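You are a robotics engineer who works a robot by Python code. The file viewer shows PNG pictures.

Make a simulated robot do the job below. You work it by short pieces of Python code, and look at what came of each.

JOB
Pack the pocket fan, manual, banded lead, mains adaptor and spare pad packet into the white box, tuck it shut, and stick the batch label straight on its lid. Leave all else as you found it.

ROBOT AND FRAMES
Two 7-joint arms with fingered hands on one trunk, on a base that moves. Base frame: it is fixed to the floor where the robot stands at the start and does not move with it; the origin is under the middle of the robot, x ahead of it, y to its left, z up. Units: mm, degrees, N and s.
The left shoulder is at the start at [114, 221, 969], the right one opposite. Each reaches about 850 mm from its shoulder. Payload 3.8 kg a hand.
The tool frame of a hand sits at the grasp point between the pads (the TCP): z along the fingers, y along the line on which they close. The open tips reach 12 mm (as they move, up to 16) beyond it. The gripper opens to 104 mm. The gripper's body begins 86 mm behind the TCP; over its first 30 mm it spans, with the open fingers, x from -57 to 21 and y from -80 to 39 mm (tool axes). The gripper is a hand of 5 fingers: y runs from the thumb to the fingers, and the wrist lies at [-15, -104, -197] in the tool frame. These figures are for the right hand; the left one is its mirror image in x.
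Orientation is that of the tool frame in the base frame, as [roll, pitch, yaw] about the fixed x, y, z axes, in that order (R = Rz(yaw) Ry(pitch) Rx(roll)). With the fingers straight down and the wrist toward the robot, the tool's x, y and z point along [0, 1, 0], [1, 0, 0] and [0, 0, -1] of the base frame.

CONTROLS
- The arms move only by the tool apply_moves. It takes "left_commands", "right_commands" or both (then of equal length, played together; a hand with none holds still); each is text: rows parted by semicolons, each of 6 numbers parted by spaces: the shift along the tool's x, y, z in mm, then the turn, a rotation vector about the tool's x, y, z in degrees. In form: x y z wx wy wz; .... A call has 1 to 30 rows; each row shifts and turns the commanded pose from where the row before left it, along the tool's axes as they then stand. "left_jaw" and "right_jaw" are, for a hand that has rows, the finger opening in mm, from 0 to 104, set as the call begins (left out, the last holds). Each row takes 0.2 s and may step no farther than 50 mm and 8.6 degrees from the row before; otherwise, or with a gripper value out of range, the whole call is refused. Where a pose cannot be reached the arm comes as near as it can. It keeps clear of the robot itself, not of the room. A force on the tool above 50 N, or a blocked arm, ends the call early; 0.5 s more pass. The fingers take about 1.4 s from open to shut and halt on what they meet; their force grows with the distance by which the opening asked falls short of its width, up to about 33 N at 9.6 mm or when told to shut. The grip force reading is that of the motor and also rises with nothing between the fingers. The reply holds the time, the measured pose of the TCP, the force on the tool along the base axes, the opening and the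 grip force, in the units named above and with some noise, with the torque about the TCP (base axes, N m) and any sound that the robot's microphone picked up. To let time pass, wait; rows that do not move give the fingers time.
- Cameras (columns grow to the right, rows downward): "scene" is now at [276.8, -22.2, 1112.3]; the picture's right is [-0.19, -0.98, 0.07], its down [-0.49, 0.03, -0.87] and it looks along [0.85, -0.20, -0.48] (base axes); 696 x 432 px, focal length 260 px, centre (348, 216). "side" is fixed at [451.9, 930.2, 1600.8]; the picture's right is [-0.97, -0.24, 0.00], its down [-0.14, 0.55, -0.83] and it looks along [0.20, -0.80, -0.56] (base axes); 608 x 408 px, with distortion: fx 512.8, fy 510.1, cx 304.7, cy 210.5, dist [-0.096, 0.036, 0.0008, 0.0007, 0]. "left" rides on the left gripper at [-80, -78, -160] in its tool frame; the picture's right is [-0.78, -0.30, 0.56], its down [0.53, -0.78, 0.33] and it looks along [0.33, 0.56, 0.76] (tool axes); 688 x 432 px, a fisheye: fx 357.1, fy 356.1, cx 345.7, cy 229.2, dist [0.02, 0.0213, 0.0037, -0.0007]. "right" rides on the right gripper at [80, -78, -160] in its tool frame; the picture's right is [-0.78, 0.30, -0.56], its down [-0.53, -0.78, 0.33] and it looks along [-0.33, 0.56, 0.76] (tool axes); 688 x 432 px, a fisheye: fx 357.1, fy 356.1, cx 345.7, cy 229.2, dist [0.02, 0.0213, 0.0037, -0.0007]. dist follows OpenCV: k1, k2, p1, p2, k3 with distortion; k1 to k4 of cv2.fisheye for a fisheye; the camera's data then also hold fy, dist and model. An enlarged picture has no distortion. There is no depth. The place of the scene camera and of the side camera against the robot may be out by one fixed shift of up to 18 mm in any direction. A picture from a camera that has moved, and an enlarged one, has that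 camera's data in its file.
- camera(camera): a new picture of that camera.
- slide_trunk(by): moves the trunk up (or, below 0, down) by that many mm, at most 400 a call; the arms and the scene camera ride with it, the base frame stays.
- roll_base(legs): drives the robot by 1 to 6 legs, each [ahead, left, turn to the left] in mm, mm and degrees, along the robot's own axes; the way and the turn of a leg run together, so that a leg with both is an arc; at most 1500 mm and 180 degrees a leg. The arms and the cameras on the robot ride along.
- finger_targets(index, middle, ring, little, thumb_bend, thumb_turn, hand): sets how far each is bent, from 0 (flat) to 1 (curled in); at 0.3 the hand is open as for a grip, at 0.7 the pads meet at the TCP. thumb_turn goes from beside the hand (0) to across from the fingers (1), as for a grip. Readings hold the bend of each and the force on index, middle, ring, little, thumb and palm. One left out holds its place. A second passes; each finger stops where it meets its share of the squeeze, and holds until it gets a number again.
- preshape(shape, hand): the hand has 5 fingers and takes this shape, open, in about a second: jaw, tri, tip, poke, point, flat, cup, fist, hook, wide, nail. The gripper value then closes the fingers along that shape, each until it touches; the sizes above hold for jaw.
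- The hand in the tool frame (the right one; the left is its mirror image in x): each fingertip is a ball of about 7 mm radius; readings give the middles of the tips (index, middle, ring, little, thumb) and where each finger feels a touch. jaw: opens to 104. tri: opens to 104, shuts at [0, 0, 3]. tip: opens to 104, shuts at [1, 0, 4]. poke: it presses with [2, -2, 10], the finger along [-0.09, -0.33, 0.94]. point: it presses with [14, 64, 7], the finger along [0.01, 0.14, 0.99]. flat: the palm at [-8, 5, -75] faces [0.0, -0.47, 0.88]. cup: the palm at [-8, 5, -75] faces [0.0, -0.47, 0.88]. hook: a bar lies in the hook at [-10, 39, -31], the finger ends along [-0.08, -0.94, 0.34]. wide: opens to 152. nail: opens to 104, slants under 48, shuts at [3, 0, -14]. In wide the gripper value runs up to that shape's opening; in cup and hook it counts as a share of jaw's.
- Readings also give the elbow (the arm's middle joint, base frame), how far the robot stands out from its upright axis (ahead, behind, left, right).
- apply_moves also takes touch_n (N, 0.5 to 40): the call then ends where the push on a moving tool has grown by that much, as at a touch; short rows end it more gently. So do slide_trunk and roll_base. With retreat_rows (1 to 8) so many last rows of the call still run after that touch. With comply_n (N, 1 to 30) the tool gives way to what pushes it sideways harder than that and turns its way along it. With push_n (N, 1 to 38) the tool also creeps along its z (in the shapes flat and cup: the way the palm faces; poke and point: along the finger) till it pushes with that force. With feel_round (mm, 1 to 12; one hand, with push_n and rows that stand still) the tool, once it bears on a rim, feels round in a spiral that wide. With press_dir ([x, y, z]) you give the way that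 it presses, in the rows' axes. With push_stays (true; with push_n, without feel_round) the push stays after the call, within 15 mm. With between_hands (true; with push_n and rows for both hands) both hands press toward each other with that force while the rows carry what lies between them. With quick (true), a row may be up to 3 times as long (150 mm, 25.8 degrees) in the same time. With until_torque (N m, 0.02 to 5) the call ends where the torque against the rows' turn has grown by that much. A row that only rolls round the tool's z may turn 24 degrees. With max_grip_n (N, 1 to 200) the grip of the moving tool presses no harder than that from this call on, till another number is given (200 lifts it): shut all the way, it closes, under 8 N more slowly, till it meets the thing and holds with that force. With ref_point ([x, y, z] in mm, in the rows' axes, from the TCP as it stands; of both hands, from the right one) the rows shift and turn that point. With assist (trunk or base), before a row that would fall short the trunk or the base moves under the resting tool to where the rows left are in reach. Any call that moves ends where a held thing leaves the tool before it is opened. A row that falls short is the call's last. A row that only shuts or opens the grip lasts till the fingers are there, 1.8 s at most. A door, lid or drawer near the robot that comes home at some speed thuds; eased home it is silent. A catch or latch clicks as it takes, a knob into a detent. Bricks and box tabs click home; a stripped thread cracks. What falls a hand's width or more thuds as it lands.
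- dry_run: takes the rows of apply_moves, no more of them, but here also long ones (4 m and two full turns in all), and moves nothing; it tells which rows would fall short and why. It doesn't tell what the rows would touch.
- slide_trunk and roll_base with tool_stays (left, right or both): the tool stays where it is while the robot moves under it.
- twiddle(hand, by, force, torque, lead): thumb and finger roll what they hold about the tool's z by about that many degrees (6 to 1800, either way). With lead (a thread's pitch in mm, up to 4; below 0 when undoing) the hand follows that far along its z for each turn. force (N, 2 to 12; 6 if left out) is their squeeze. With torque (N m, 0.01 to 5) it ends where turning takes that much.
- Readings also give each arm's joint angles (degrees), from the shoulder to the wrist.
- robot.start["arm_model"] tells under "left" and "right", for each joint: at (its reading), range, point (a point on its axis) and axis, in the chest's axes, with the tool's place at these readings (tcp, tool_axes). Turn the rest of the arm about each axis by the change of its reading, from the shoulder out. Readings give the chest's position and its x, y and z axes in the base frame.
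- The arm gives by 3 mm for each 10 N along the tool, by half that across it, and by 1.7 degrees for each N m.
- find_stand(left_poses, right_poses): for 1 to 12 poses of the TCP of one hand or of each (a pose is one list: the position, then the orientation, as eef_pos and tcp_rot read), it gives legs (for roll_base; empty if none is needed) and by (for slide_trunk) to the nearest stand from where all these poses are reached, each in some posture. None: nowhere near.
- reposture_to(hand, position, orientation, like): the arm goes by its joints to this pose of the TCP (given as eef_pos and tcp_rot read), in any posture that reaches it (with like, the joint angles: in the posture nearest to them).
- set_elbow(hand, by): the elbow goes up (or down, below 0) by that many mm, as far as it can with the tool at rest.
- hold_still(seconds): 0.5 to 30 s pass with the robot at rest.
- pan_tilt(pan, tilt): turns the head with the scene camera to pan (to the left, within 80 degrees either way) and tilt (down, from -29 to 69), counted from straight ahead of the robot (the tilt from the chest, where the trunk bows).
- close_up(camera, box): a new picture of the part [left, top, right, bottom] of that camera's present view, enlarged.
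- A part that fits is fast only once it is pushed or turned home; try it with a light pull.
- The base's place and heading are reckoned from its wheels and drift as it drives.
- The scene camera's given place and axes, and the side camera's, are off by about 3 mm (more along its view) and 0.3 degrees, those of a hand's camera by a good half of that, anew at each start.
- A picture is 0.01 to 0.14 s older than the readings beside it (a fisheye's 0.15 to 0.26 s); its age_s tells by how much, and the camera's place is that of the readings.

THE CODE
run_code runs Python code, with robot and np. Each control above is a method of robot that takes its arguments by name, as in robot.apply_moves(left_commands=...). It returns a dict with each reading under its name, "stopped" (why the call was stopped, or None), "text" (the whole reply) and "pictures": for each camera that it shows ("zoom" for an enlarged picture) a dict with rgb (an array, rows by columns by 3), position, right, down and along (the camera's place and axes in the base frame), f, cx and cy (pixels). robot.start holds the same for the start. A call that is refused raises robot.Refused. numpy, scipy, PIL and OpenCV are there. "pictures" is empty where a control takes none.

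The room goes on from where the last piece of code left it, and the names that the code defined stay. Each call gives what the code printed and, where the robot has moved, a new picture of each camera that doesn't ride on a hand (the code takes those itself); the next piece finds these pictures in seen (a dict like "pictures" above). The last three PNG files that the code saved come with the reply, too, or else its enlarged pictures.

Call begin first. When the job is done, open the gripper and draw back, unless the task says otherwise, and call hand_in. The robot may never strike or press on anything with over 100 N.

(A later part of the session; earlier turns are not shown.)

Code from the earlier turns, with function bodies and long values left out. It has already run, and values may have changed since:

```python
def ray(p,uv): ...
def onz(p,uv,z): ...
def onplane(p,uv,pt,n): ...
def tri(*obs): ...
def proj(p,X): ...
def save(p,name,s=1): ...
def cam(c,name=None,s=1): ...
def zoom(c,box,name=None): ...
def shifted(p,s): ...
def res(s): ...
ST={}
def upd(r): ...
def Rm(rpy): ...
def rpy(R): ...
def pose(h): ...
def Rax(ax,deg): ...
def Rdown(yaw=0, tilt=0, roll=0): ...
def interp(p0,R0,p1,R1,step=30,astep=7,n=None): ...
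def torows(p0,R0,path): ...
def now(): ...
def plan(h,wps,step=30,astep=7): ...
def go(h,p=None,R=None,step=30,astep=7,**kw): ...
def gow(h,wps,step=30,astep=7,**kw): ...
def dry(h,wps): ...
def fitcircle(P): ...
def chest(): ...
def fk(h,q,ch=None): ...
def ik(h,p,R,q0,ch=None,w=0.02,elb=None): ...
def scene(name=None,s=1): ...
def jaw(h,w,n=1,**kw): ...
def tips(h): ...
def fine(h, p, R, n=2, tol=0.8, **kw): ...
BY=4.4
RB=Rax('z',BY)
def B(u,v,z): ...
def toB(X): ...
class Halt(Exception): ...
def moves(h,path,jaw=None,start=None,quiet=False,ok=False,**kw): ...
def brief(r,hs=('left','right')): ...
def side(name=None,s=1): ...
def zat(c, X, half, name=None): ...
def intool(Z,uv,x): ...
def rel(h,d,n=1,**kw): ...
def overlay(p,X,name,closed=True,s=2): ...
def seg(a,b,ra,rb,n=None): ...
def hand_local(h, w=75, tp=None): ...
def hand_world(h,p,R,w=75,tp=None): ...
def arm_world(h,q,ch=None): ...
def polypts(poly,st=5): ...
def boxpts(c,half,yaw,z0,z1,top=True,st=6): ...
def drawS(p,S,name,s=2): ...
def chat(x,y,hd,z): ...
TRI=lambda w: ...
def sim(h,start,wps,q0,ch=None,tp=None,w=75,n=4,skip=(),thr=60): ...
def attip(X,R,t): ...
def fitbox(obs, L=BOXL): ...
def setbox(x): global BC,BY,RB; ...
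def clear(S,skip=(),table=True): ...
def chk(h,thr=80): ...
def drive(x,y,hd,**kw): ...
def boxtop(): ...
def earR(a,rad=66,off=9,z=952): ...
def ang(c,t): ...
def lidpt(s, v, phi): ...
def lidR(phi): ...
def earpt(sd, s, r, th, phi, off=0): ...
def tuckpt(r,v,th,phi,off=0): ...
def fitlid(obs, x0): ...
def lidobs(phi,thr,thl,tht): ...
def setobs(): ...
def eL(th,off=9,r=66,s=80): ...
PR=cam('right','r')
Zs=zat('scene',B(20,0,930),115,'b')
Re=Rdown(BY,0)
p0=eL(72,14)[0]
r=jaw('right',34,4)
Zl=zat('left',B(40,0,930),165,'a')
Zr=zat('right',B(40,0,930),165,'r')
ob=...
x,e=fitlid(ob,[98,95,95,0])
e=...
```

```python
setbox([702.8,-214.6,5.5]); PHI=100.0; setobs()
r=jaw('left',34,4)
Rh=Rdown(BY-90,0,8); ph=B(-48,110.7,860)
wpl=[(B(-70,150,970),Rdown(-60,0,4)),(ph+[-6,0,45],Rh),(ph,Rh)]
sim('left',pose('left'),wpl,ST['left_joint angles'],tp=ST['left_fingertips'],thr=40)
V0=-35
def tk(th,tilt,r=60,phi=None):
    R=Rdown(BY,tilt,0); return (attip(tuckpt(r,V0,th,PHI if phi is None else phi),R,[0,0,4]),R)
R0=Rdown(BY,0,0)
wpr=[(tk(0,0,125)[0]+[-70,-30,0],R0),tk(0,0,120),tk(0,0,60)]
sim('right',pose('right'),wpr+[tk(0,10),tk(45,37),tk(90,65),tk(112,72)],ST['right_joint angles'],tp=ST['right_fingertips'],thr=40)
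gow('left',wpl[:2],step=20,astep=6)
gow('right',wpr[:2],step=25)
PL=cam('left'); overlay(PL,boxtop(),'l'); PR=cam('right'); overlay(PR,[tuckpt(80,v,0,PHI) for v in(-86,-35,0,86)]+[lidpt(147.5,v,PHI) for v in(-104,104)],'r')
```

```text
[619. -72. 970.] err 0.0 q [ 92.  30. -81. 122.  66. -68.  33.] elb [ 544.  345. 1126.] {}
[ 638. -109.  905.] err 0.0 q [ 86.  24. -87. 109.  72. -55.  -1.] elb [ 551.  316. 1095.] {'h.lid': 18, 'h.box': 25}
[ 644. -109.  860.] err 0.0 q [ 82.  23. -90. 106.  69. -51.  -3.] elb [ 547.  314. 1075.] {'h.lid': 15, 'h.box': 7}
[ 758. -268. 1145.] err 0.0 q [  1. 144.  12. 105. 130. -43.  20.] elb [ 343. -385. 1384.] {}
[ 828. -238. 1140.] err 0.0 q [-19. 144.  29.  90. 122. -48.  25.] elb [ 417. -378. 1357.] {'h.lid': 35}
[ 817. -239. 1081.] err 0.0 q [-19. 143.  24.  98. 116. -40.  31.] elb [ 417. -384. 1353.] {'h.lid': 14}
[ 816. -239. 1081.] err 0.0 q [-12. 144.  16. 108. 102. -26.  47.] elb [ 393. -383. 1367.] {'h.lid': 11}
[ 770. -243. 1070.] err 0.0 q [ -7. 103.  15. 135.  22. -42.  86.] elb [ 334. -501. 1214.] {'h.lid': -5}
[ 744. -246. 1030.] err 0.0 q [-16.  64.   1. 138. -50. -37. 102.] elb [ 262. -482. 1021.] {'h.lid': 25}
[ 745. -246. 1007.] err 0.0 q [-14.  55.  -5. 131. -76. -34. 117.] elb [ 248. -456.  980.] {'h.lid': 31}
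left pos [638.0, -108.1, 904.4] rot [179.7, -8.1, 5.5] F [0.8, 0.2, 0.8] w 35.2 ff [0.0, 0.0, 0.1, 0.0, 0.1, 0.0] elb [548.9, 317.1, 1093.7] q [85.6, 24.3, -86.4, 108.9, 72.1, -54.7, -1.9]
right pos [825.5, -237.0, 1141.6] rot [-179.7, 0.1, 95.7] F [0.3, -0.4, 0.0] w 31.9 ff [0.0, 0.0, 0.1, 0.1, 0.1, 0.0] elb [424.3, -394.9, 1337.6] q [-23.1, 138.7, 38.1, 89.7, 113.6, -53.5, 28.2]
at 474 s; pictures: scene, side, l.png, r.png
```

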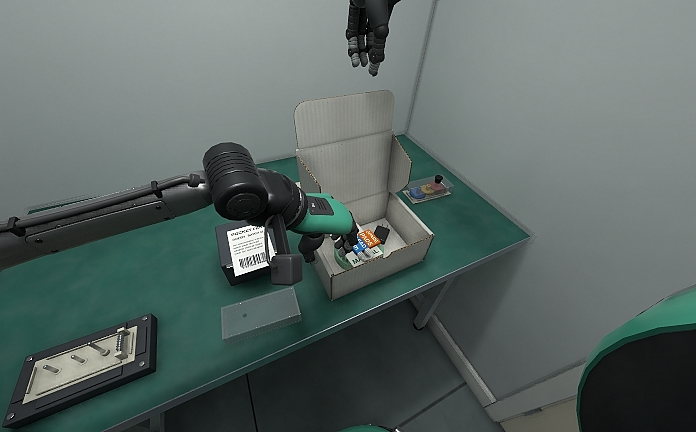

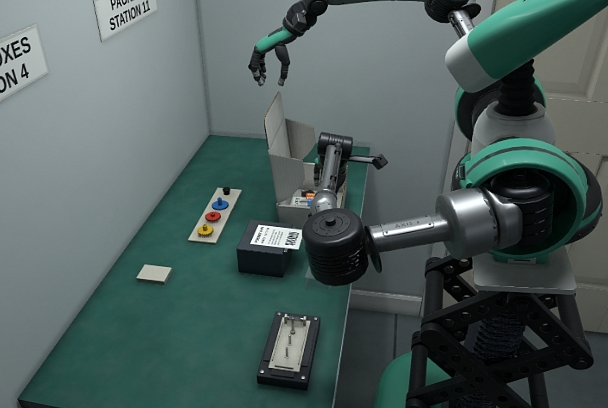

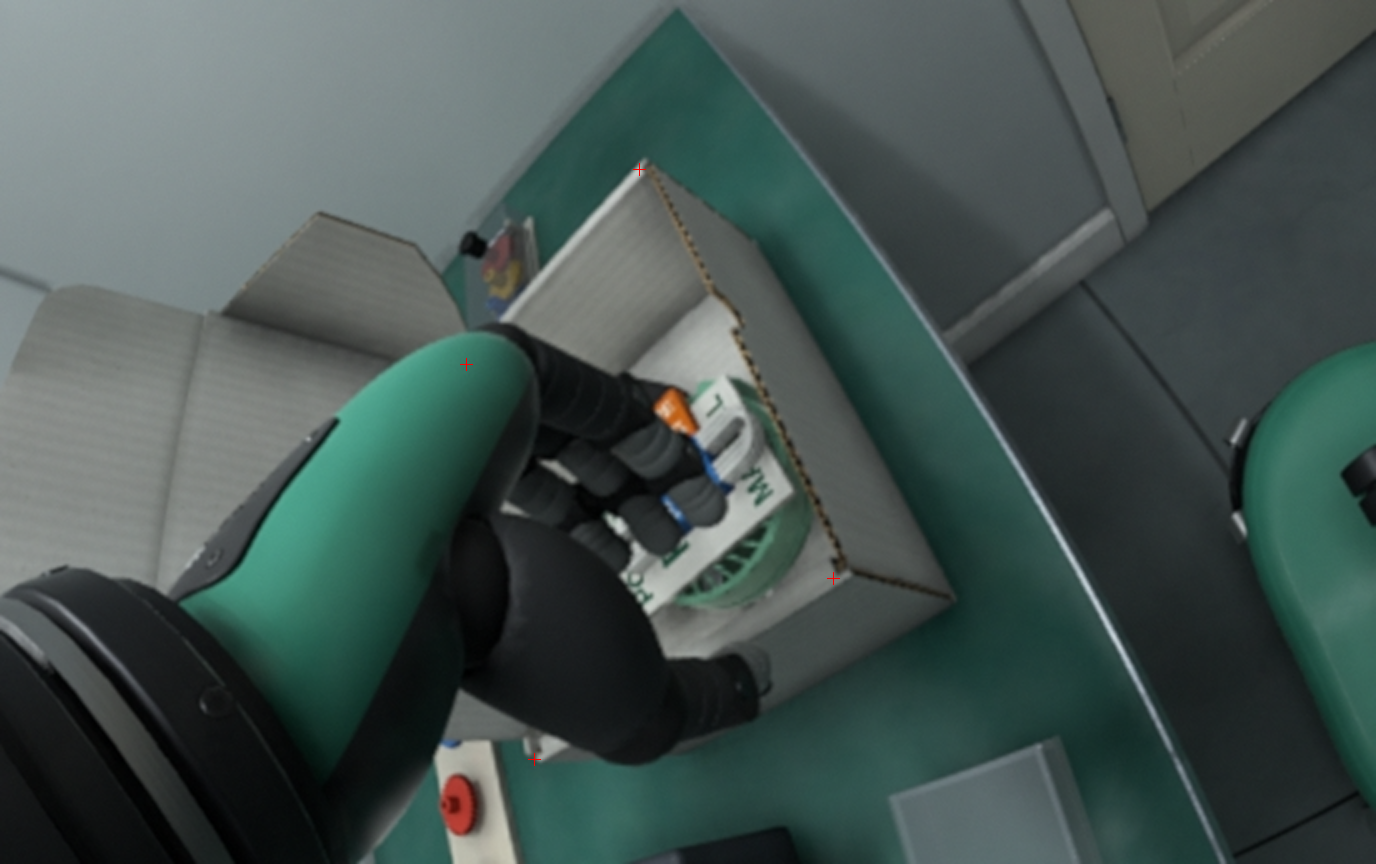

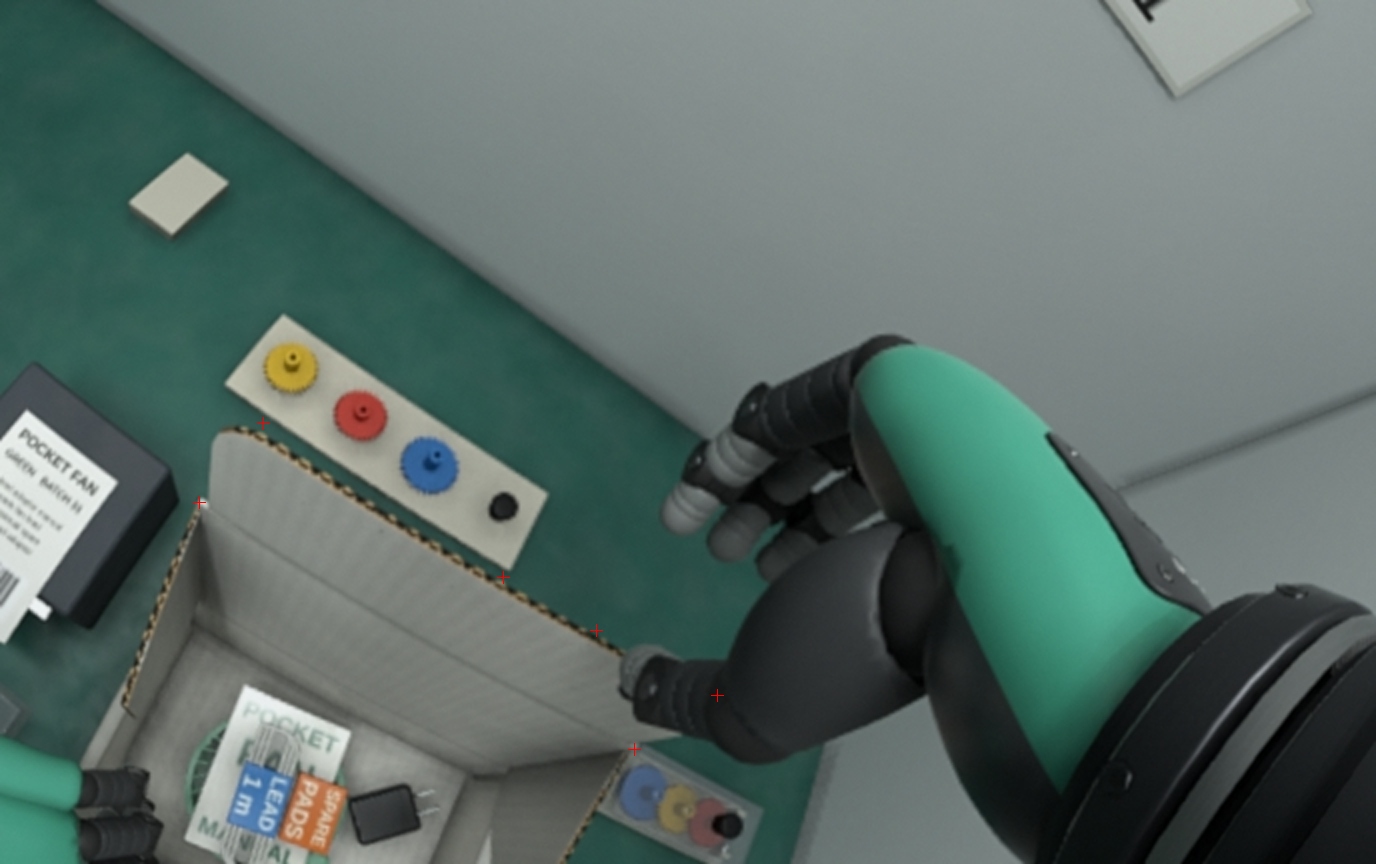

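```python
go('left',ph+RB@np.array([-2,-1,0]),Rh,step=8,touch_n=3)
r=jaw('left',0,6,max_grip_n=16); brief(r,'left')
r=upd(robot.set_elbow(hand='right',by=-200)); brief(r,'right'); chk('right',60)
sim('right',pose('right'),[tk(0,0),tk(0,10),tk(22,23),tk(45,37),tk(68,51),tk(90,65),tk(112,72)],ST['right_joint angles'],tp=ST['right_fingertips'],thr=40)
dry('right',[tk(0,0),tk(0,10),tk(22,23),tk(45,37),tk(68,51),tk(90,65),tk(112,72)])
go('right',*tk(0,0),step=8,touch_n=2.5)
r=jaw('right',0,6,max_grip_n=18); brief(r,'right')
PR=cam('right','r'); zat('side',B(60,-20,1020),70,'a');
```

```text
left pos [640.3, -110.9, 861.3] rot [-180.0, -8.2, 5.5] F [-0.2, -0.2, 0.4] w 35.2 ff [0.0, 0.0, 0.1, 0.0, 0.1, 0.0] elb [546.5, 314.3, 1076.5] q [82.9, 23.1, -90.2, 106.2, 67.9, -50.9, -1.9]
left pos [639.9, -111.0, 861.5] rot [-179.6, -7.9, 5.1] F [-2.3, -0.1, 0.6] w 2.0 ff [7.6, 4.0, 4.0, 0.0, 16.6, 0.1] elb [547.7, 312.9, 1078.5] q [82.9, 22.8, -90.2, 105.7, 68.8, -51.1, -2.7]
right pos [826.6, -238.0, 1140.6] rot [180.0, 0.1, 95.7] F [-0.3, 0.5, -0.2] w 31.9 ff [0.0, 0.0, 0.0, 0.0, 0.0, 0.0] elb [472.9, -434.1, 1212.2] q [-65.6, 126.5, 98.9, 90.0, 80.4, -80.6, 31.9]
  >> right hand out of reach, approached as far as the arm can: row 1
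right hand {'lid': 38} arm {}
[ 817. -239. 1081.] err 0.0 q [-63. 121.  87.  98.  80. -71.  37.] elb [ 454. -453. 1207.] {'h.lid': 14}
[ 816. -239. 1081.] err 0.0 q [-63. 115.  85. 108.  71. -63.  44.] elb [ 430. -471. 1197.] {'h.lid': 11}
[ 793. -241. 1080.] err 0.0 q [-63. 104.  82. 123.  54. -55.  55.] elb [ 383. -495. 1179.] {'h.lid': -6}
[ 770. -243. 1070.] err 0.0 q [-63.  94.  73. 135.  26. -47.  73.] elb [ 336. -509. 1158.] {'h.lid': 1}
[ 753. -245. 1052.] err 0.0 q [-63.  88.  59. 141. -14. -45.  98.] elb [ 307. -513. 1141.] {'h.lid': 23}
[ 744. -246. 1030.] err 0.0 q [-63.  91.  42. 138. -52. -57. 123.] elb [ 320. -511. 1138.] {'h.lid': 39}
[ 745. -246. 1007.] err 0.0 q [-63. 101.  31. 132. -63. -72. 134.] elb [ 365. -503. 1151.] {'h.lid': 31}
every row is in reach
right fingertips at the last pose, as now bent (base frame): [[756.0, -238.0, 1028.0], [758.0, -256.0, 1028.0], [755.0, -273.0, 1029.0], [746.0, -288.0, 1034.0], [740.0, -246.0, 981.0]]
right pos [818.3, -238.1, 1080.8] rot [-179.9, 0.0, 95.3] F [0.4, 0.1, 0.2] w 31.9 ff [0.0, 0.0, 0.1, 0.0, 0.0, 0.0] elb [451.9, -448.8, 1220.0] q [-58.4, 122.0, 80.3, 97.8, 82.1, -68.7, 37.7]
right pos [816.9, -237.3, 1080.1] rot [-179.8, -0.2, 95.8] F [-0.8, 1.1, 0.4] w 0.1 ff [10.5, 2.6, 2.6, 4.3, 20.1, 0.0] elb [448.1, -449.0, 1219.6] q [-58.6, 122.0, 80.4, 97.7, 82.4, -68.6, 37.1]
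at 486 s; pictures: scene, side, r.png, a.png
```

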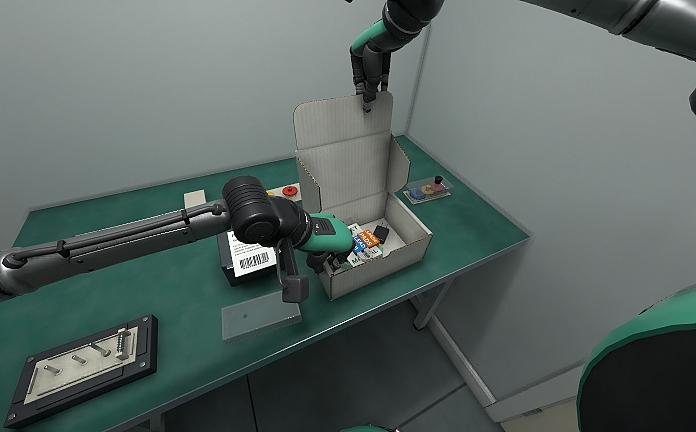

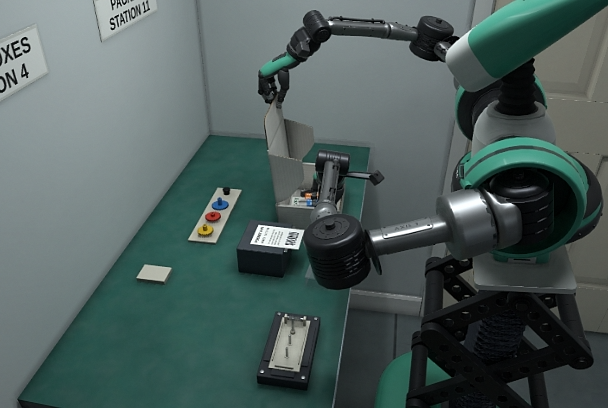

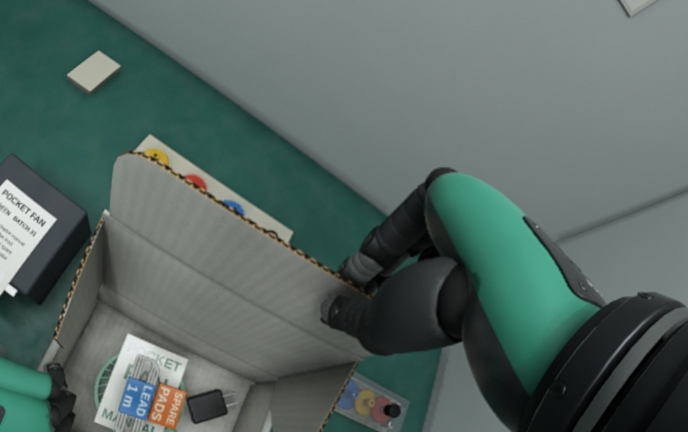

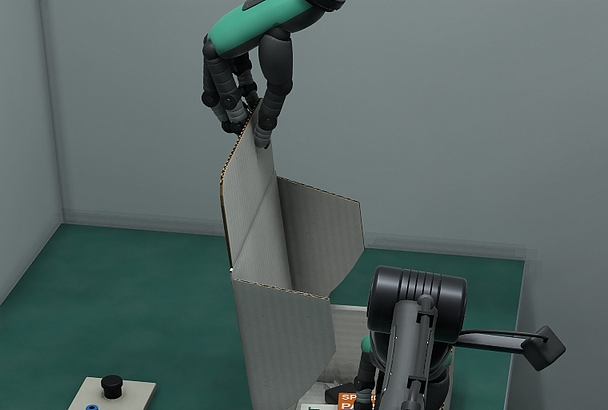

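```python
def tilt_of(th): return 10+th*55/90
path=[tk(0,t) for t in (3,6,10)]+[tk(a,tilt_of(a)) for a in np.arange(3,46,3)]
moves('right',path)
r=now(); print(r['right_mean force'],r['right_wrist_torque'],r['left_mean force'],r['right_finger forces']); chk('right',60)
PR=cam('right','r'); zat('side',B(60,-20,1020),70,'a');
```

```text
right pos [770.4, -243.6, 1073.6] rot [142.1, 0.5, 95.6] F [-2.2, -0.3, 5.8] w 0.1 ff [6.7, 1.7, 3.8, 8.8, 19.5, 0.1] elb [332.2, -510.2, 1165.5] q [-53.1, 94.2, 62.7, 135.2, 23.8, -46.1, 74.7]
[-1.29, -0.52, 6.22] [-0.19, 0.19, 0.28] [2.99, -0.47, 0.34] [8.5, 1.6, 3.4, 8.1, 19.8, 0.1]
right hand {'lid': 31} arm {}
at 491 s; pictures: scene, side, r.png, a.png
```

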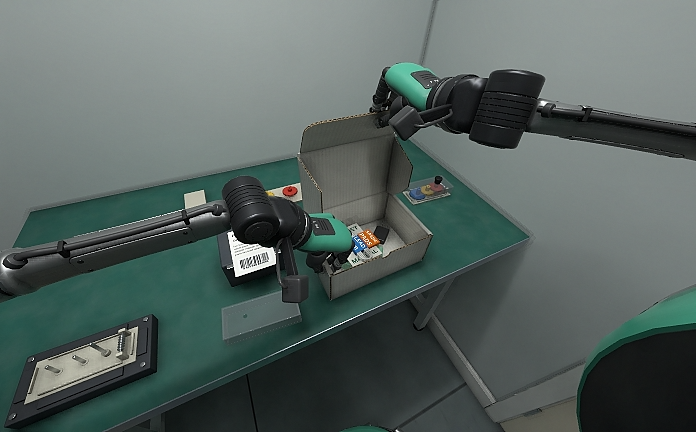

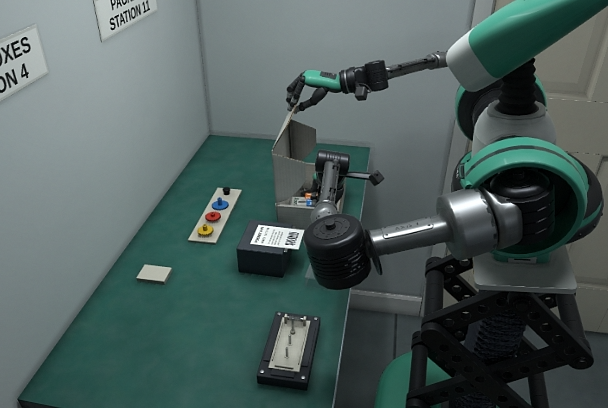

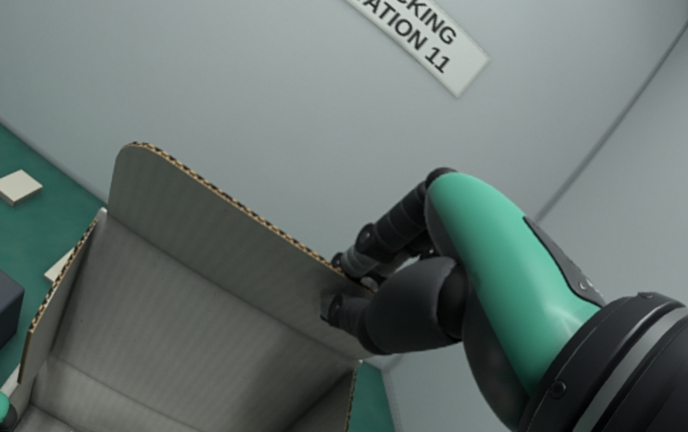

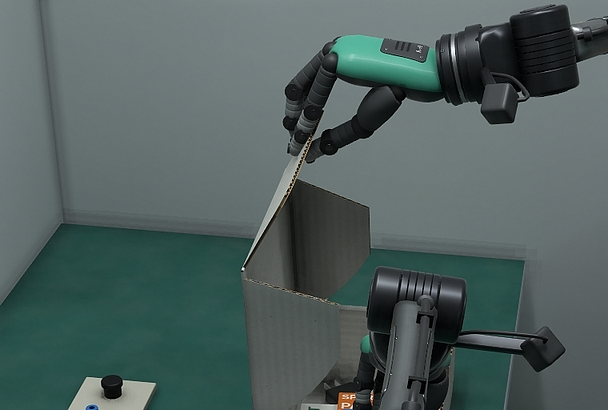

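```python
PHI=97.0
def tilt_of(th): return np.interp(th,[45,85,112],[39,70,82])
path=[tk(a,tilt_of(a)) for a in np.arange(46,86,3)]
print(path[0][0],pose('right')[0])
sim('right',pose('right'),[path[6],path[-1],tk(112,82)],ST['right_joint angles'],tp=ST['right_fingertips'],thr=40,skip=('lid',))
moves('right',path)
r=now(); print(r['right_mean force'],r['right_wrist_torque'],r['left_mean force'],r['right_finger forces']); chk('right',60)
PR=cam('right','r'); Zd=zat('side',B(60,-20,1000),70,'a');
```

```text
[ 759.07 -244.34 1068.6 ] [ 770.5 -243.3 1073.2]
[ 746. -246. 1054.] err 1.7 q [-60.  87.  53. 141. -21. -44. 102.] elb [ 297. -511. 1137.] {}
[ 737. -246. 1033.] err 0.0 q [-63.  93.  38. 136. -60. -62. 128.] elb [ 322. -508. 1140.] {}
[ 738. -246. 1004.] err 0.0 q [-63. 115.  22. 125. -67. -93. 142.] elb [ 420. -476. 1170.] {}
right pos [736.7, -247.7, 1030.6] rot [109.6, -0.3, 95.0] F [-1.3, -3.3, 3.4] w 0.1 ff [12.4, 2.7, 3.8, 2.3, 18.3, 0.0] elb [332.9, -509.8, 1149.9] q [-49.7, 95.3, 23.4, 136.5, -59.4, -65.6, 129.2]
[-0.47, -2.88, 3.63] [-0.15, -0.04, 0.07] [1.04, 0.6, -0.09] [12.6, 2.8, 4.0, 2.3, 18.3, 0.1]
right hand {'lid': 34} arm {}
at 495 s; pictures: scene, side, r.png, a.png
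```

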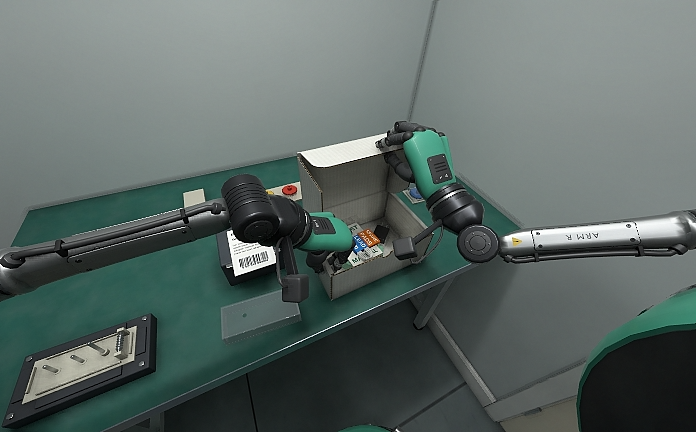

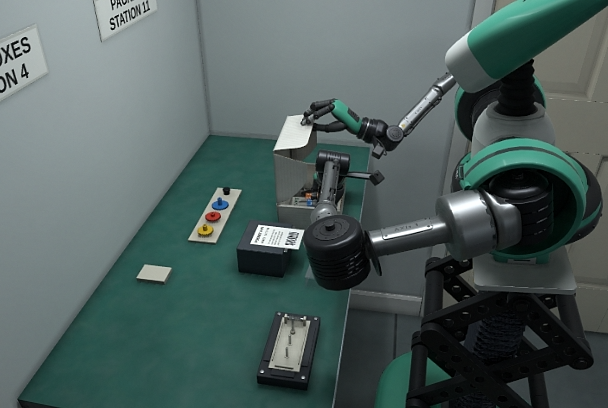

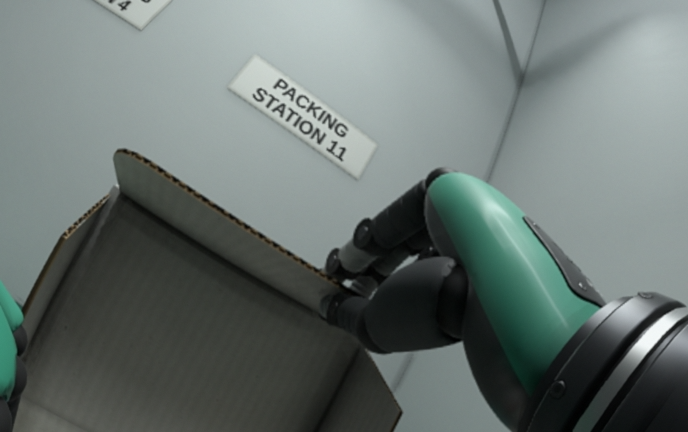

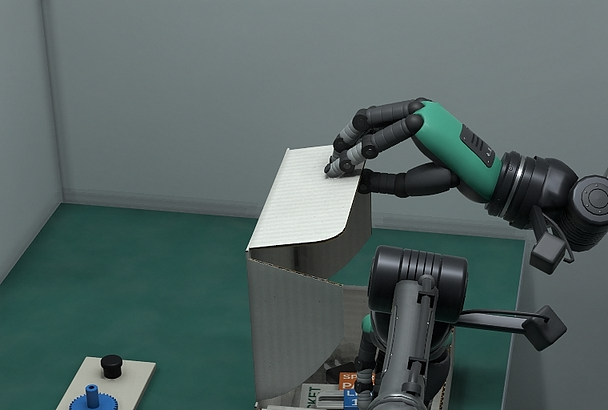

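```python
print(fitlid([(Zd,'cL',(245,251)),(Zd,'cR',(289,149)),(PR,'cL',(115,186)),(PR,'tL',(127,150))],[97,94,99,80]))
path=[tk(a,tilt_of(a)) for a in np.arange(87,113.1,2)]
r=moves('right',path,touch_n=5,ok=True)
r=now(); print(r['right_mean force'],r['right_wrist_torque'],r['left_mean force'],r['right_finger forces']); chk('right',60)
PR=cam('right','r'); Zd=zat('side',B(60,-20,1000),55,'a');
```

```text
(array([95.34, 94.  , 99.  , 86.14]), np.float64(3.796167821338161))
right pos [735.1, -246.3, 1019.7] rot [102.2, 0.1, 95.6] F [-0.8, 0.4, 3.5] w 0.1 ff [12.1, 3.8, 4.3, 0.0, 16.5, 0.0] elb [384.0, -492.8, 1171.1] q [-55.0, 107.8, 19.6, 130.8, -65.5, -83.0, 137.7]
  >> stopped in row 10 (right hand): the force on the tool changed by as much as was asked; the commanded pose now lies on the row's line, as far along as the tool got
[-0.46, -0.72, 3.74] [-0.11, -0.08, 0.06] [0.13, -1.13, 0.18] [12.4, 3.8, 4.3, 0.0, 16.7, 0.0]
right hand {'lid': 27} arm {}
at 498 s; pictures: scene, side, r.png, a.png
```

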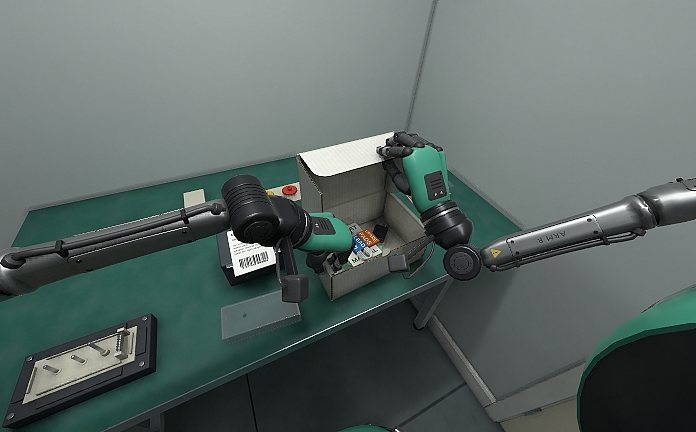

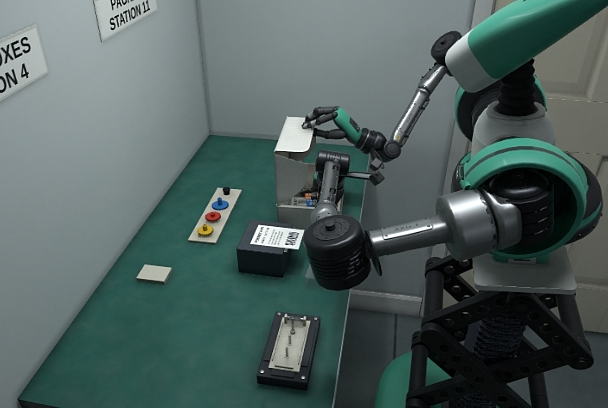

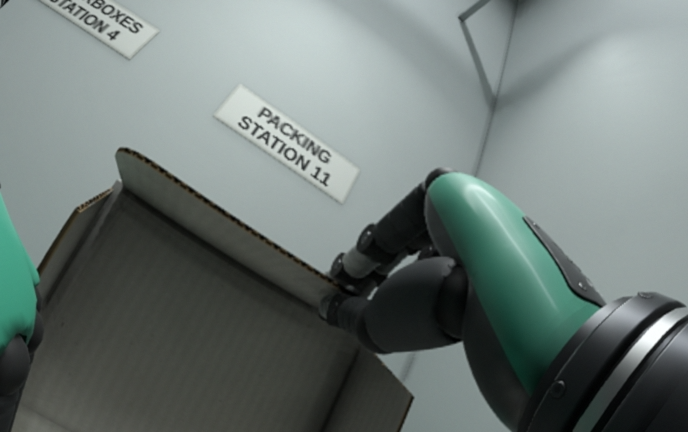

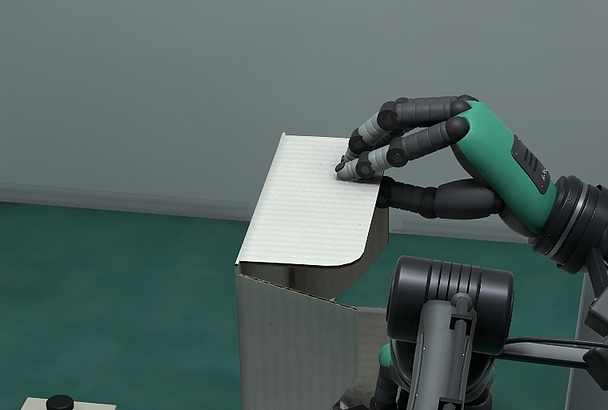

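```python
PHI=96.0
path=[tk(a,np.interp(a,[97,114],[78,85])) for a in np.arange(98,114.1,2)]
r=moves('right',path,touch_n=6,ok=True)
r=now(); print(r['right_mean force'],r['right_wrist_torque'],r['left_mean force'],r['right_finger forces']); chk('right',60)
PR=cam('right','r'); Zd=zat('side',B(60,-20,1000),55,'a');
```

```text
right pos [736.0, -246.4, 1004.0] rot [94.2, 0.0, 95.7] F [-1.2, -1.3, 7.9] w 0.1 ff [17.0, 5.8, 4.4, 0.0, 18.9, 0.0] elb [438.0, -470.6, 1163.2] q [-64.5, 118.5, 21.6, 123.4, -67.8, -98.7, 142.0]
[-0.67, -0.91, 7.3] [-0.07, -0.4, 0.04] [1.02, -1.45, -0.2] [17.0, 5.7, 4.4, 0.0, 18.8, 0.1]
right hand {'lid': 16, 'box': 53} arm {'box': 57}
at 500 s; pictures: scene, side, r.png, a.png
```

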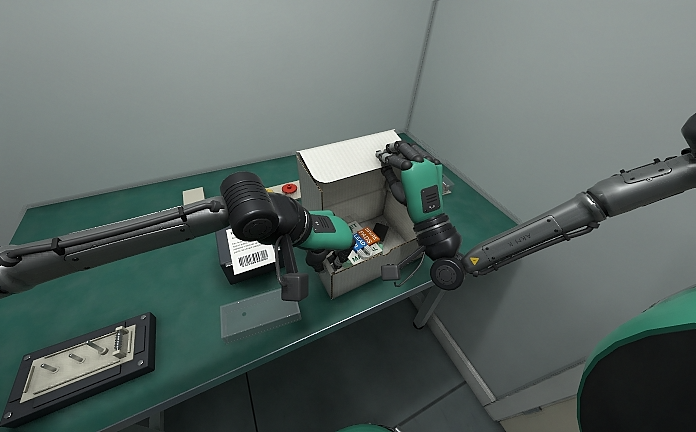

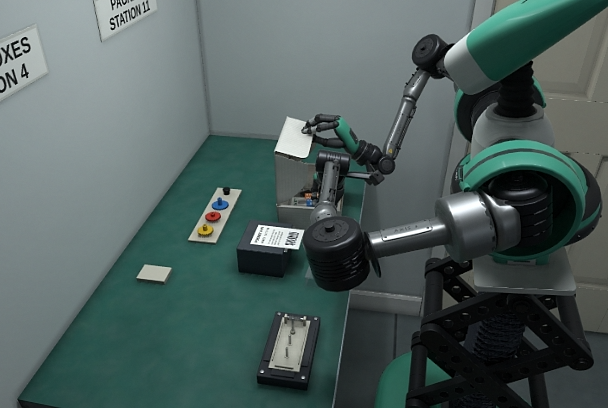

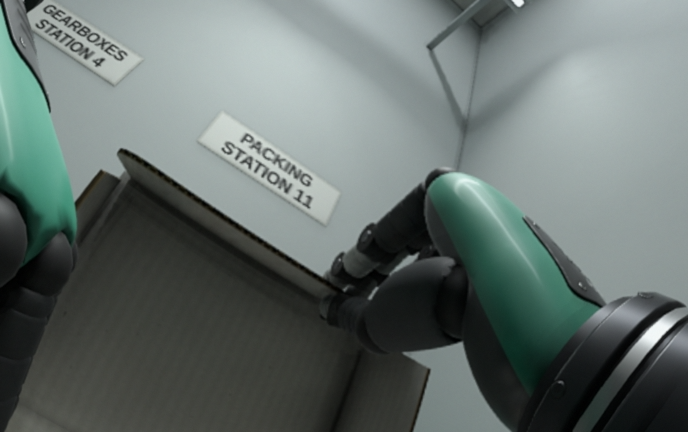

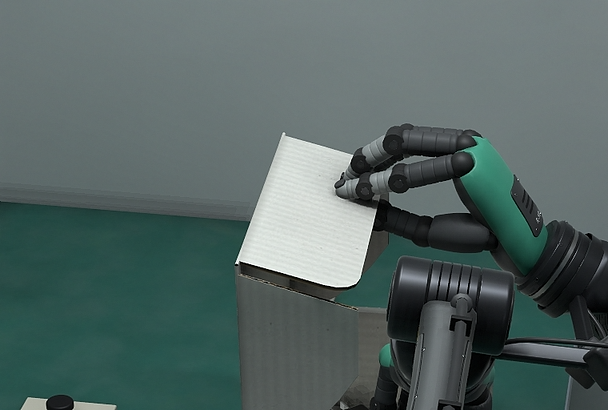

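```python
def tuck_angle(p,uv,v=100):
    X=toB(onplane(p,uv,B(0,v,0),RB[:,1])); c=toB(lidpt(147.5,v,PHI)); d=X-c
    return PHI-np.degrees(np.arctan2(d[2],-d[0])),np.hypot(d[0],d[2])
print(fitlid([(Zd,'cL',(237,264)),(Zd,'cR',(284,133)),(PR,'cL',(123,174)),(PR,'tL',(127,149)),(Zd,'tL',(362,274))],[97,94,99,80]), tuck_angle(Zd,(330,286)))
r=moves('right',[tk(116,87),tk(118,89)],touch_n=5,ok=True)
r=now(); print(r['right_mean force'],r['right_wrist_torque'])
Zd=zat('side',B(60,-20,1000),55,'a');
moves('right',[tk(a,np.interp(a,[78,118],[70,89])) for a in np.arange(114,77,-4)])
r=now(); print(r['right_mean force'],r['right_wrist_torque'])
r=jaw('right',40,5); brief(r,'right')
Zd2=zat('side',B(60,-20,1000),55,'b');
```

```text
(array([ 94.55,  94.  ,  99.  , 105.85]), np.float64(6.351157314571465)) (np.float64(107.98803651550766), np.float64(66.91748674655845))
right pos [737.2, -245.4, 997.8] rot [90.9, -0.1, 95.5] F [-1.0, 0.3, 9.4] w 0.1 ff [17.9, 6.7, 4.9, 0.0, 19.5, 0.0] elb [472.4, -440.5, 1177.0] q [-66.3, 128.0, 18.0, 118.9, -63.9, -109.3, 145.7]
[-0.9, 0.55, 10.19] [-0.07, -0.47, 0.03]
right pos [736.4, -246.9, 1034.6] rot [111.2, -0.2, 95.4] F [-0.3, 3.8, 1.1] w 0.1 ff [10.6, 4.3, 2.2, 0.1, 16.8, 0.1] elb [396.1, -470.3, 1250.8] q [-28.2, 120.9, -2.6, 137.9, -48.6, -82.0, 143.3]
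[0.18, 3.95, 0.79] [-0.11, 0.01, 0.04]
right pos [736.4, -247.6, 1034.2] rot [111.3, -0.3, 95.3] F [0.9, 0.4, -0.2] w 38.8 ff [0.0, 0.0, 0.0, 0.1, 0.0, 0.0] elb [396.1, -470.3, 1250.8] q [-28.2, 120.8, -2.7, 137.8, -48.5, -82.1, 143.4]
at 507 s; pictures: scene, side, a.png, b.png
```

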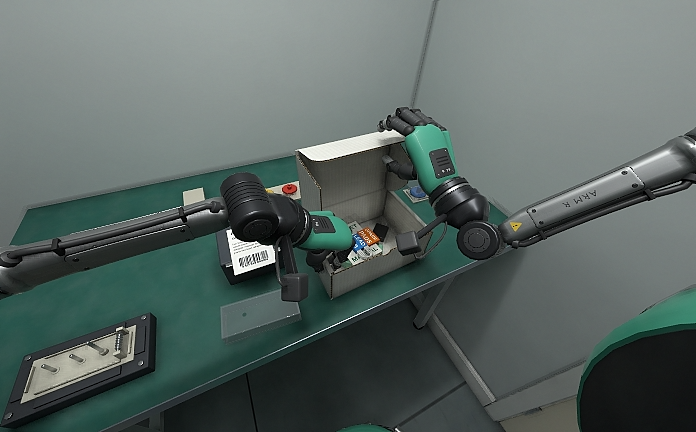

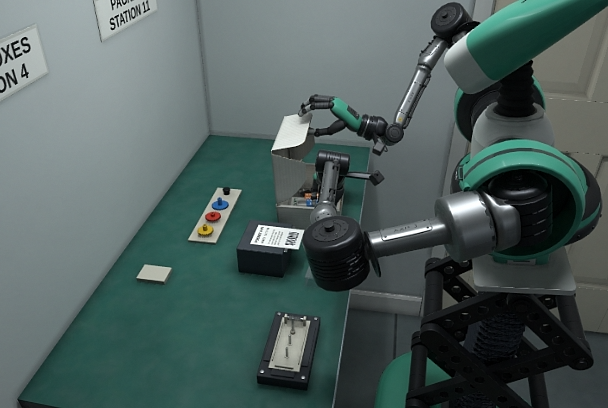

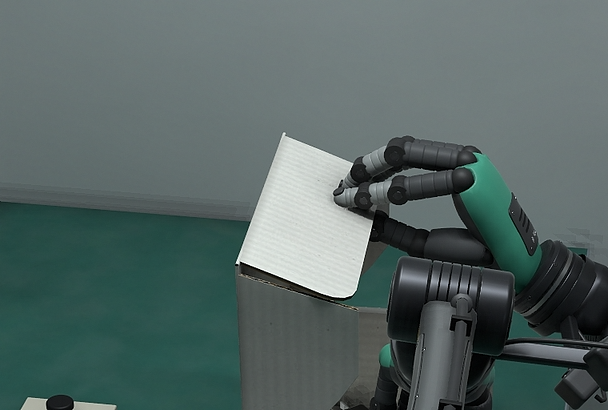

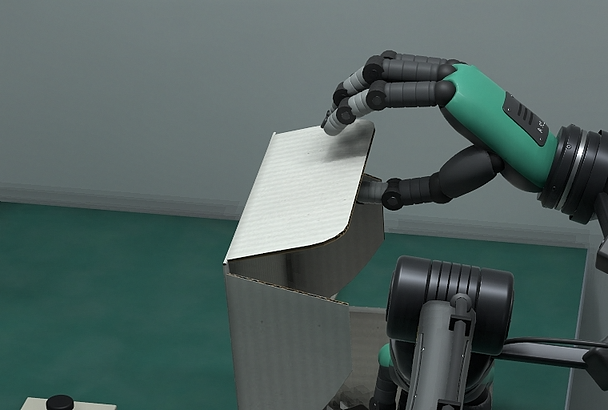

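```python
p,R=pose('right'); go('right',p-R[:,2]*55+[0,-10,0],R,step=10,touch_n=3)
r=jaw('left',34,4); rel('left',RB@np.array([-8,0,55]),6,touch_n=3)
gow('left',[(B(-80,170,970),Rdown(-65,0,4)),([600,90,1020],Rdown(-50,0,0))],step=20,astep=6)
gow('right',[([680,-330,1080],Rdown(8,40,0)),([680,-390,1100],Rdown(12,0,0))],step=20,astep=6); chk('right')
r=upd(robot.slide_trunk(by=60))
drive(185,5,0.5)
r=upd(robot.reposture_to(hand='right',position=[620,-380,1140],orientation=list(rpy(Rdown(15,0))),like=[55,75,-35,110,80,-72,20])); brief(r,'right')
upd(robot.pan_tilt(pan=-22,tilt=36))
Zl=zat('left',B(30,0,930),150,'a'); Zr=zat('right',B(30,0,930),150,'r'); Zs=zat('scene',B(20,0,930),95,'b')
```

```text
right pos [703.8, -258.4, 1046.6] rot [111.2, -0.3, 95.3] F [-0.1, -0.3, 1.0] w 38.8 ff [0.1, 0.1, 0.0, 0.0, 0.0, 0.0] elb [369.8, -469.9, 1274.8] q [-15.2, 122.2, -17.5, 144.1, -51.5, -83.4, 145.5]
  >> right hand out of reach, approached as far as the arm can: row 5 (row 5: joint 4 at its end (1 is at the shoulder); short by 11.0 mm and 0.0 degrees)
left pos [632.8, -110.2, 914.9] rot [-179.6, -7.8, 5.3] F [-0.5, -0.5, -1.2] w 36.8 ff [0.0, 0.0, 0.1, 0.0, 0.0, 0.0] elb [551.5, 314.0, 1099.8] q [87.2, 23.6, -85.5, 109.6, 73.1, -56.8, -0.5]
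left pos [599.8, 89.8, 1019.8] rot [180.0, 0.0, 40.1] F [-0.7, 0.3, -0.6] w 36.8 ff [0.0, 0.1, 0.1, 0.0, 0.0, 0.1] elb [423.0, 476.3, 1146.8] q [92.0, 65.0, -70.1, 138.4, 84.5, -67.5, 24.9]
right pos [702.5, -259.5, 1047.7] rot [111.1, -0.3, 95.2] F [0.0, 0.3, 0.1] w 38.8 ff [0.0, 0.0, 0.0, 0.0, 0.0, 0.1] elb [371.2, -470.2, 1275.5] q [-16.3, 122.5, -17.0, 143.6, -51.5, -83.8, 145.8]
  >> right hand out of reach, approached as far as the arm can: row 1 (row 1: joint 4 at its end (1 is at the shoulder); short by 16.0 mm and 6.0 degrees)
right hand {'lid': 57} arm {}
left pos [557.6, 88.5, 1079.9] rot [180.0, 0.0, 40.2] F [-0.6, 0.3, -0.6] w 36.8 ff [0.0, 0.1, 0.0, 0.1, 0.0, 0.0] elb [383.1, 460.6, 1148.8] q [67.6, 57.4, -49.2, 134.9, 78.7, -77.9, 21.1]
right pos [662.8, -260.4, 1105.7] rot [111.2, -0.1, 95.1] F [-0.3, 0.4, 1.1] w 38.9 ff [0.1, 0.1, 0.0, 0.1, 0.1, 0.0] elb [246.0, -510.0, 1229.0] q [11.2, 96.4, -39.5, 140.5, -58.0, -62.5, 130.4]
[189.5, 2.1, 0.6]
right pos [620.3, -380.4, 1139.4] rot [-179.9, -0.1, 104.9] F [0.1, 0.3, -0.7] w 38.9 ff [0.0, 0.1, 0.2, 0.1, 0.1, 0.0] elb [221.5, -514.2, 1243.3] q [62.7, 97.6, -39.1, 115.4, 97.9, -69.0, 7.2]
at 525 s; pictures: scene, side, a.png, r.png, b.png
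```

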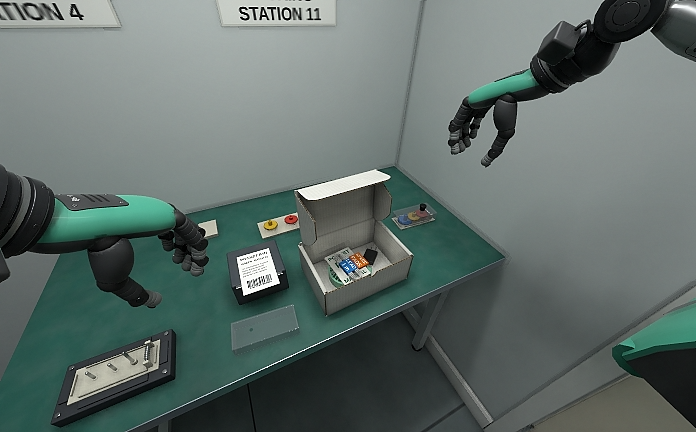

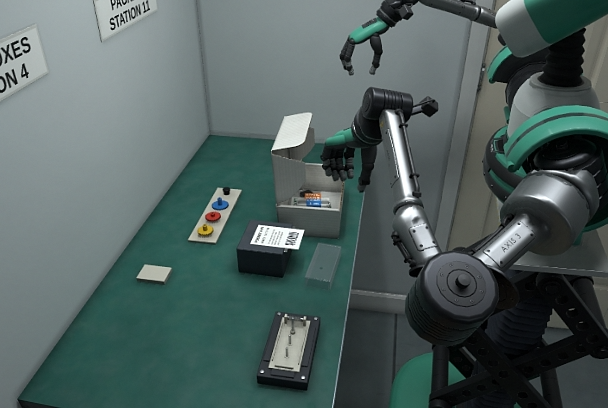

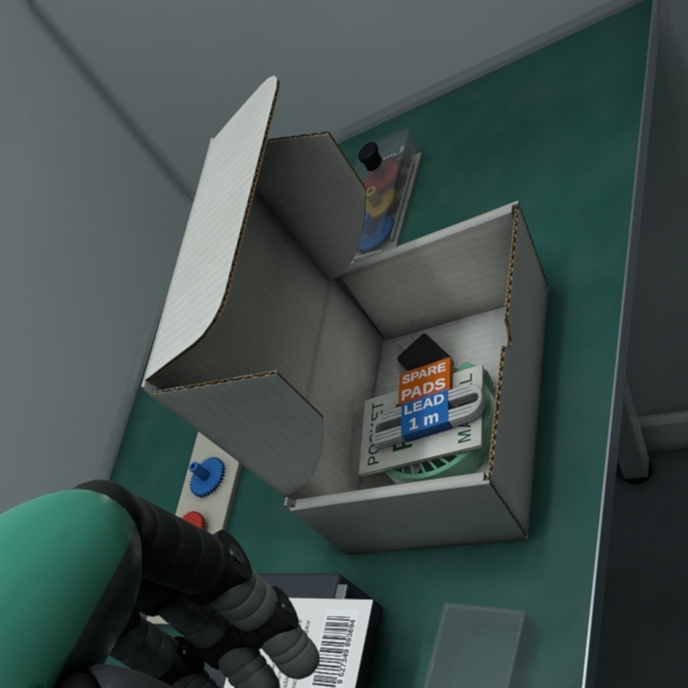

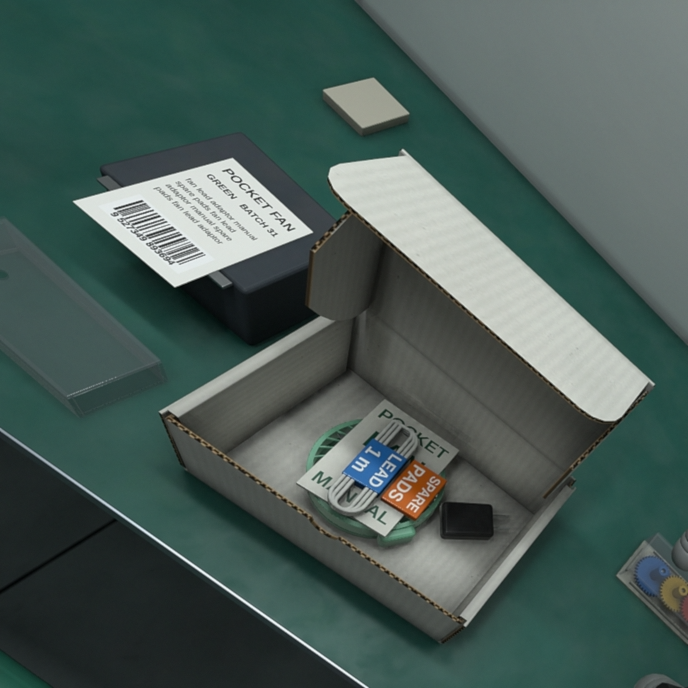

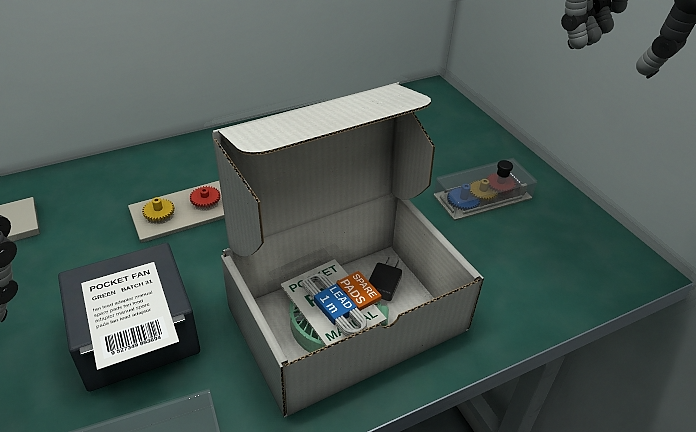

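```python
def moves(h,path,jaw=None,start=None,quiet=False,ok=False,**kw):
    p0,R0=start if start is not None else pose(h)
    rows=torows(p0,R0,path)
    for i in range(0,len(rows),30):
        a={h+'_commands':';'.join(rows[i:i+30])}
        if jaw is not None: a[h+'_jaw']=jaw
        r=upd(robot.apply_moves(**a,**kw))
        if r['stopped'] or 'out of reach' in r['text']: break
    if not quiet or r['stopped'] or 'out of reach' in r['text']: brief(r,h)
    if (r['stopped'] and not ok) or 'out of reach' in r['text']: raise Halt(str(r['stopped']))
    return r
ol=[(Zl,0,(487,484)),(Zl,1,(518,202)),(Zl,3,(286,511))]; orr=[(Zr,0,(159,413)),(Zr,1,(466,627)),(Zr,2,(575,486))]; os_=[(Zs,0,(280,366)),(Zs,1,(483,279)),(Zs,3,(222,257))]
for o in (ol,orr,os_): print(fitbox(o))
x,e=fitbox(ol+orr+os_); print(x,e); setbox(x)
ob=[(Zl,'cL',(143,386)),(Zl,'cR',(212,138)),(Zl,'eL',(276,373)),(Zl,'eR',(328,134)),(Zr,'cL',(402,150)),(Zr,'cR',(655,386)),(Zr,'eL',(311,253)),(Zs,'cL',(214,131)),(Zs,'eL',(258,201)),(Zs,'eR',(434,147)),(Zr,'tR',(597,421)),(Zr,'tL',(334,190))]
x,e=fitlid(ob,[98,95,95,80]); print(x,e); PHI,THR,THL,THT=x; setobs()
r=upd(robot.preshape(shape='point',hand='left')); TPT=np.array(r['left_fingertips']); print(TPT)
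r=jaw('right',55,4); TPR=np.array(r['right_fingertips']); print(TPR)
```

```text
(array([ 704.48, -210.26,    6.35]), np.float64(2.4325477579706116))
(array([ 707.71, -213.72,    7.64]), np.float64(1.4740116464694992))
(array([ 705.04, -210.77,    6.94]), np.float64(0.8701699282523898))
[ 706.36 -211.83    7.13] 3.616261266166571
[96.24 96.96 97.04 78.89] 5.500261055636305
[[-14.4  66.9  -1.5]
 [  9.3  -7.7 -52.8]
 [ 25.3 -10.2 -56.3]
 [ 36.1  -9.5 -62.1]
 [-19.5  32.7 -27.1]]
[[  5.8  34.5   4.4]
 [-10.7  33.6   4.5]
 [-28.6  35.6  -0.1]
 [-41.8  37.2 -12.1]
 [ -0.7 -35.4   3.1]]
at 528 s; pictures: scene, side
```

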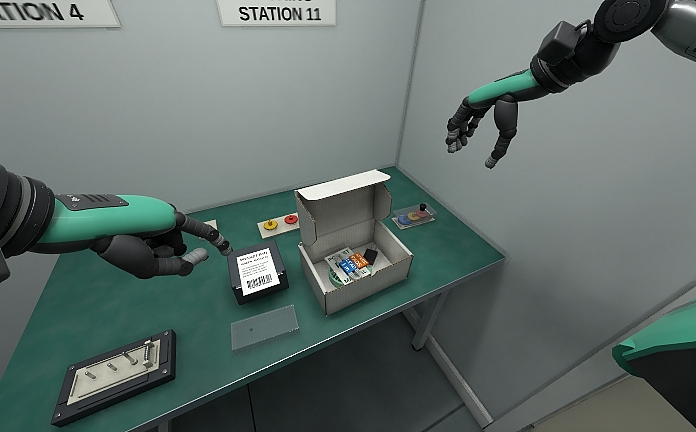

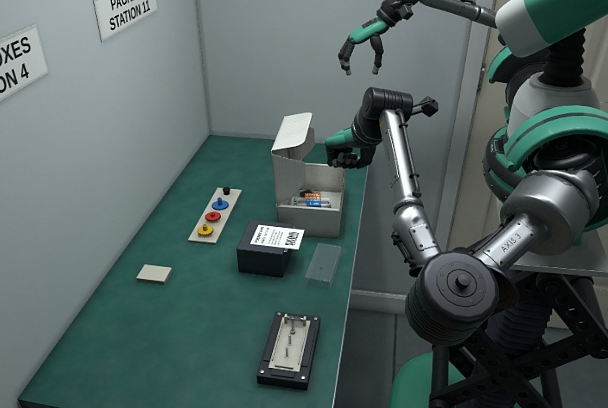

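```python
def BL_(u,v,z): return np.array([704.8,-210.4,0])+Rax('z',6.6)@np.array([u,v,z])
Rh=Rdown(BY-88,12,0)
ph=attip(BL_(-25,111.3,879),Rh,TPT[0])
wpl=[(ph+[-20,40,70],Rh),(ph+[0,0,14],Rh)]
sim('left',pose('left'),wpl+[(ph,Rh)],ST['left_joint angles'],tp=TPT,thr=50)
gow('left',wpl,step=15,astep=6); now(); print(toB(tips('left')[0]))
PL=cam('left'); Zl=zat('left',B(-25,111,875),70); overlay(Zl,[tips('left')[0],tips('left')[0]*[1,1,0]+[0,0,872]],'a',s=1)
Zs=zat('scene',B(-25,111,875),30); overlay(Zs,[tips('left')[0],tips('left')[0]*[1,1,0]+[0,0,872]],'b',s=1); save(PL,'l')
```

```text
[651.   4. 934.] err 0.0 q [ 54.  37. -58. 100.  87. -58. -36.] elb [ 415.  382. 1066.] {}
[671. -36. 878.] err 0.0 q [ 53.  28. -61.  88.  84. -53. -41.] elb [ 429.  339. 1045.] {'h.lid': 41, 'h.box': 14}
[671. -36. 864.] err 0.0 q [ 52.  28. -62.  86.  84. -52. -43.] elb [ 426.  336. 1041.] {'h.lid': 42, 'h.box': 0, 'h.disp': 43}
left pos [670.0, -35.9, 877.2] rot [168.1, 0.2, 9.1] F [-0.1, -1.0, 0.3] w 0.0 ff [0.0, 0.0, 0.1, 0.0, 0.0, 0.0] elb [429.8, 339.9, 1048.5] q [53.3, 28.2, -61.9, 87.7, 84.5, -53.4, -41.4]
[-26.07 119.67 890.98]
at 533 s; pictures: scene, side, a.png, b.png, l.png
```

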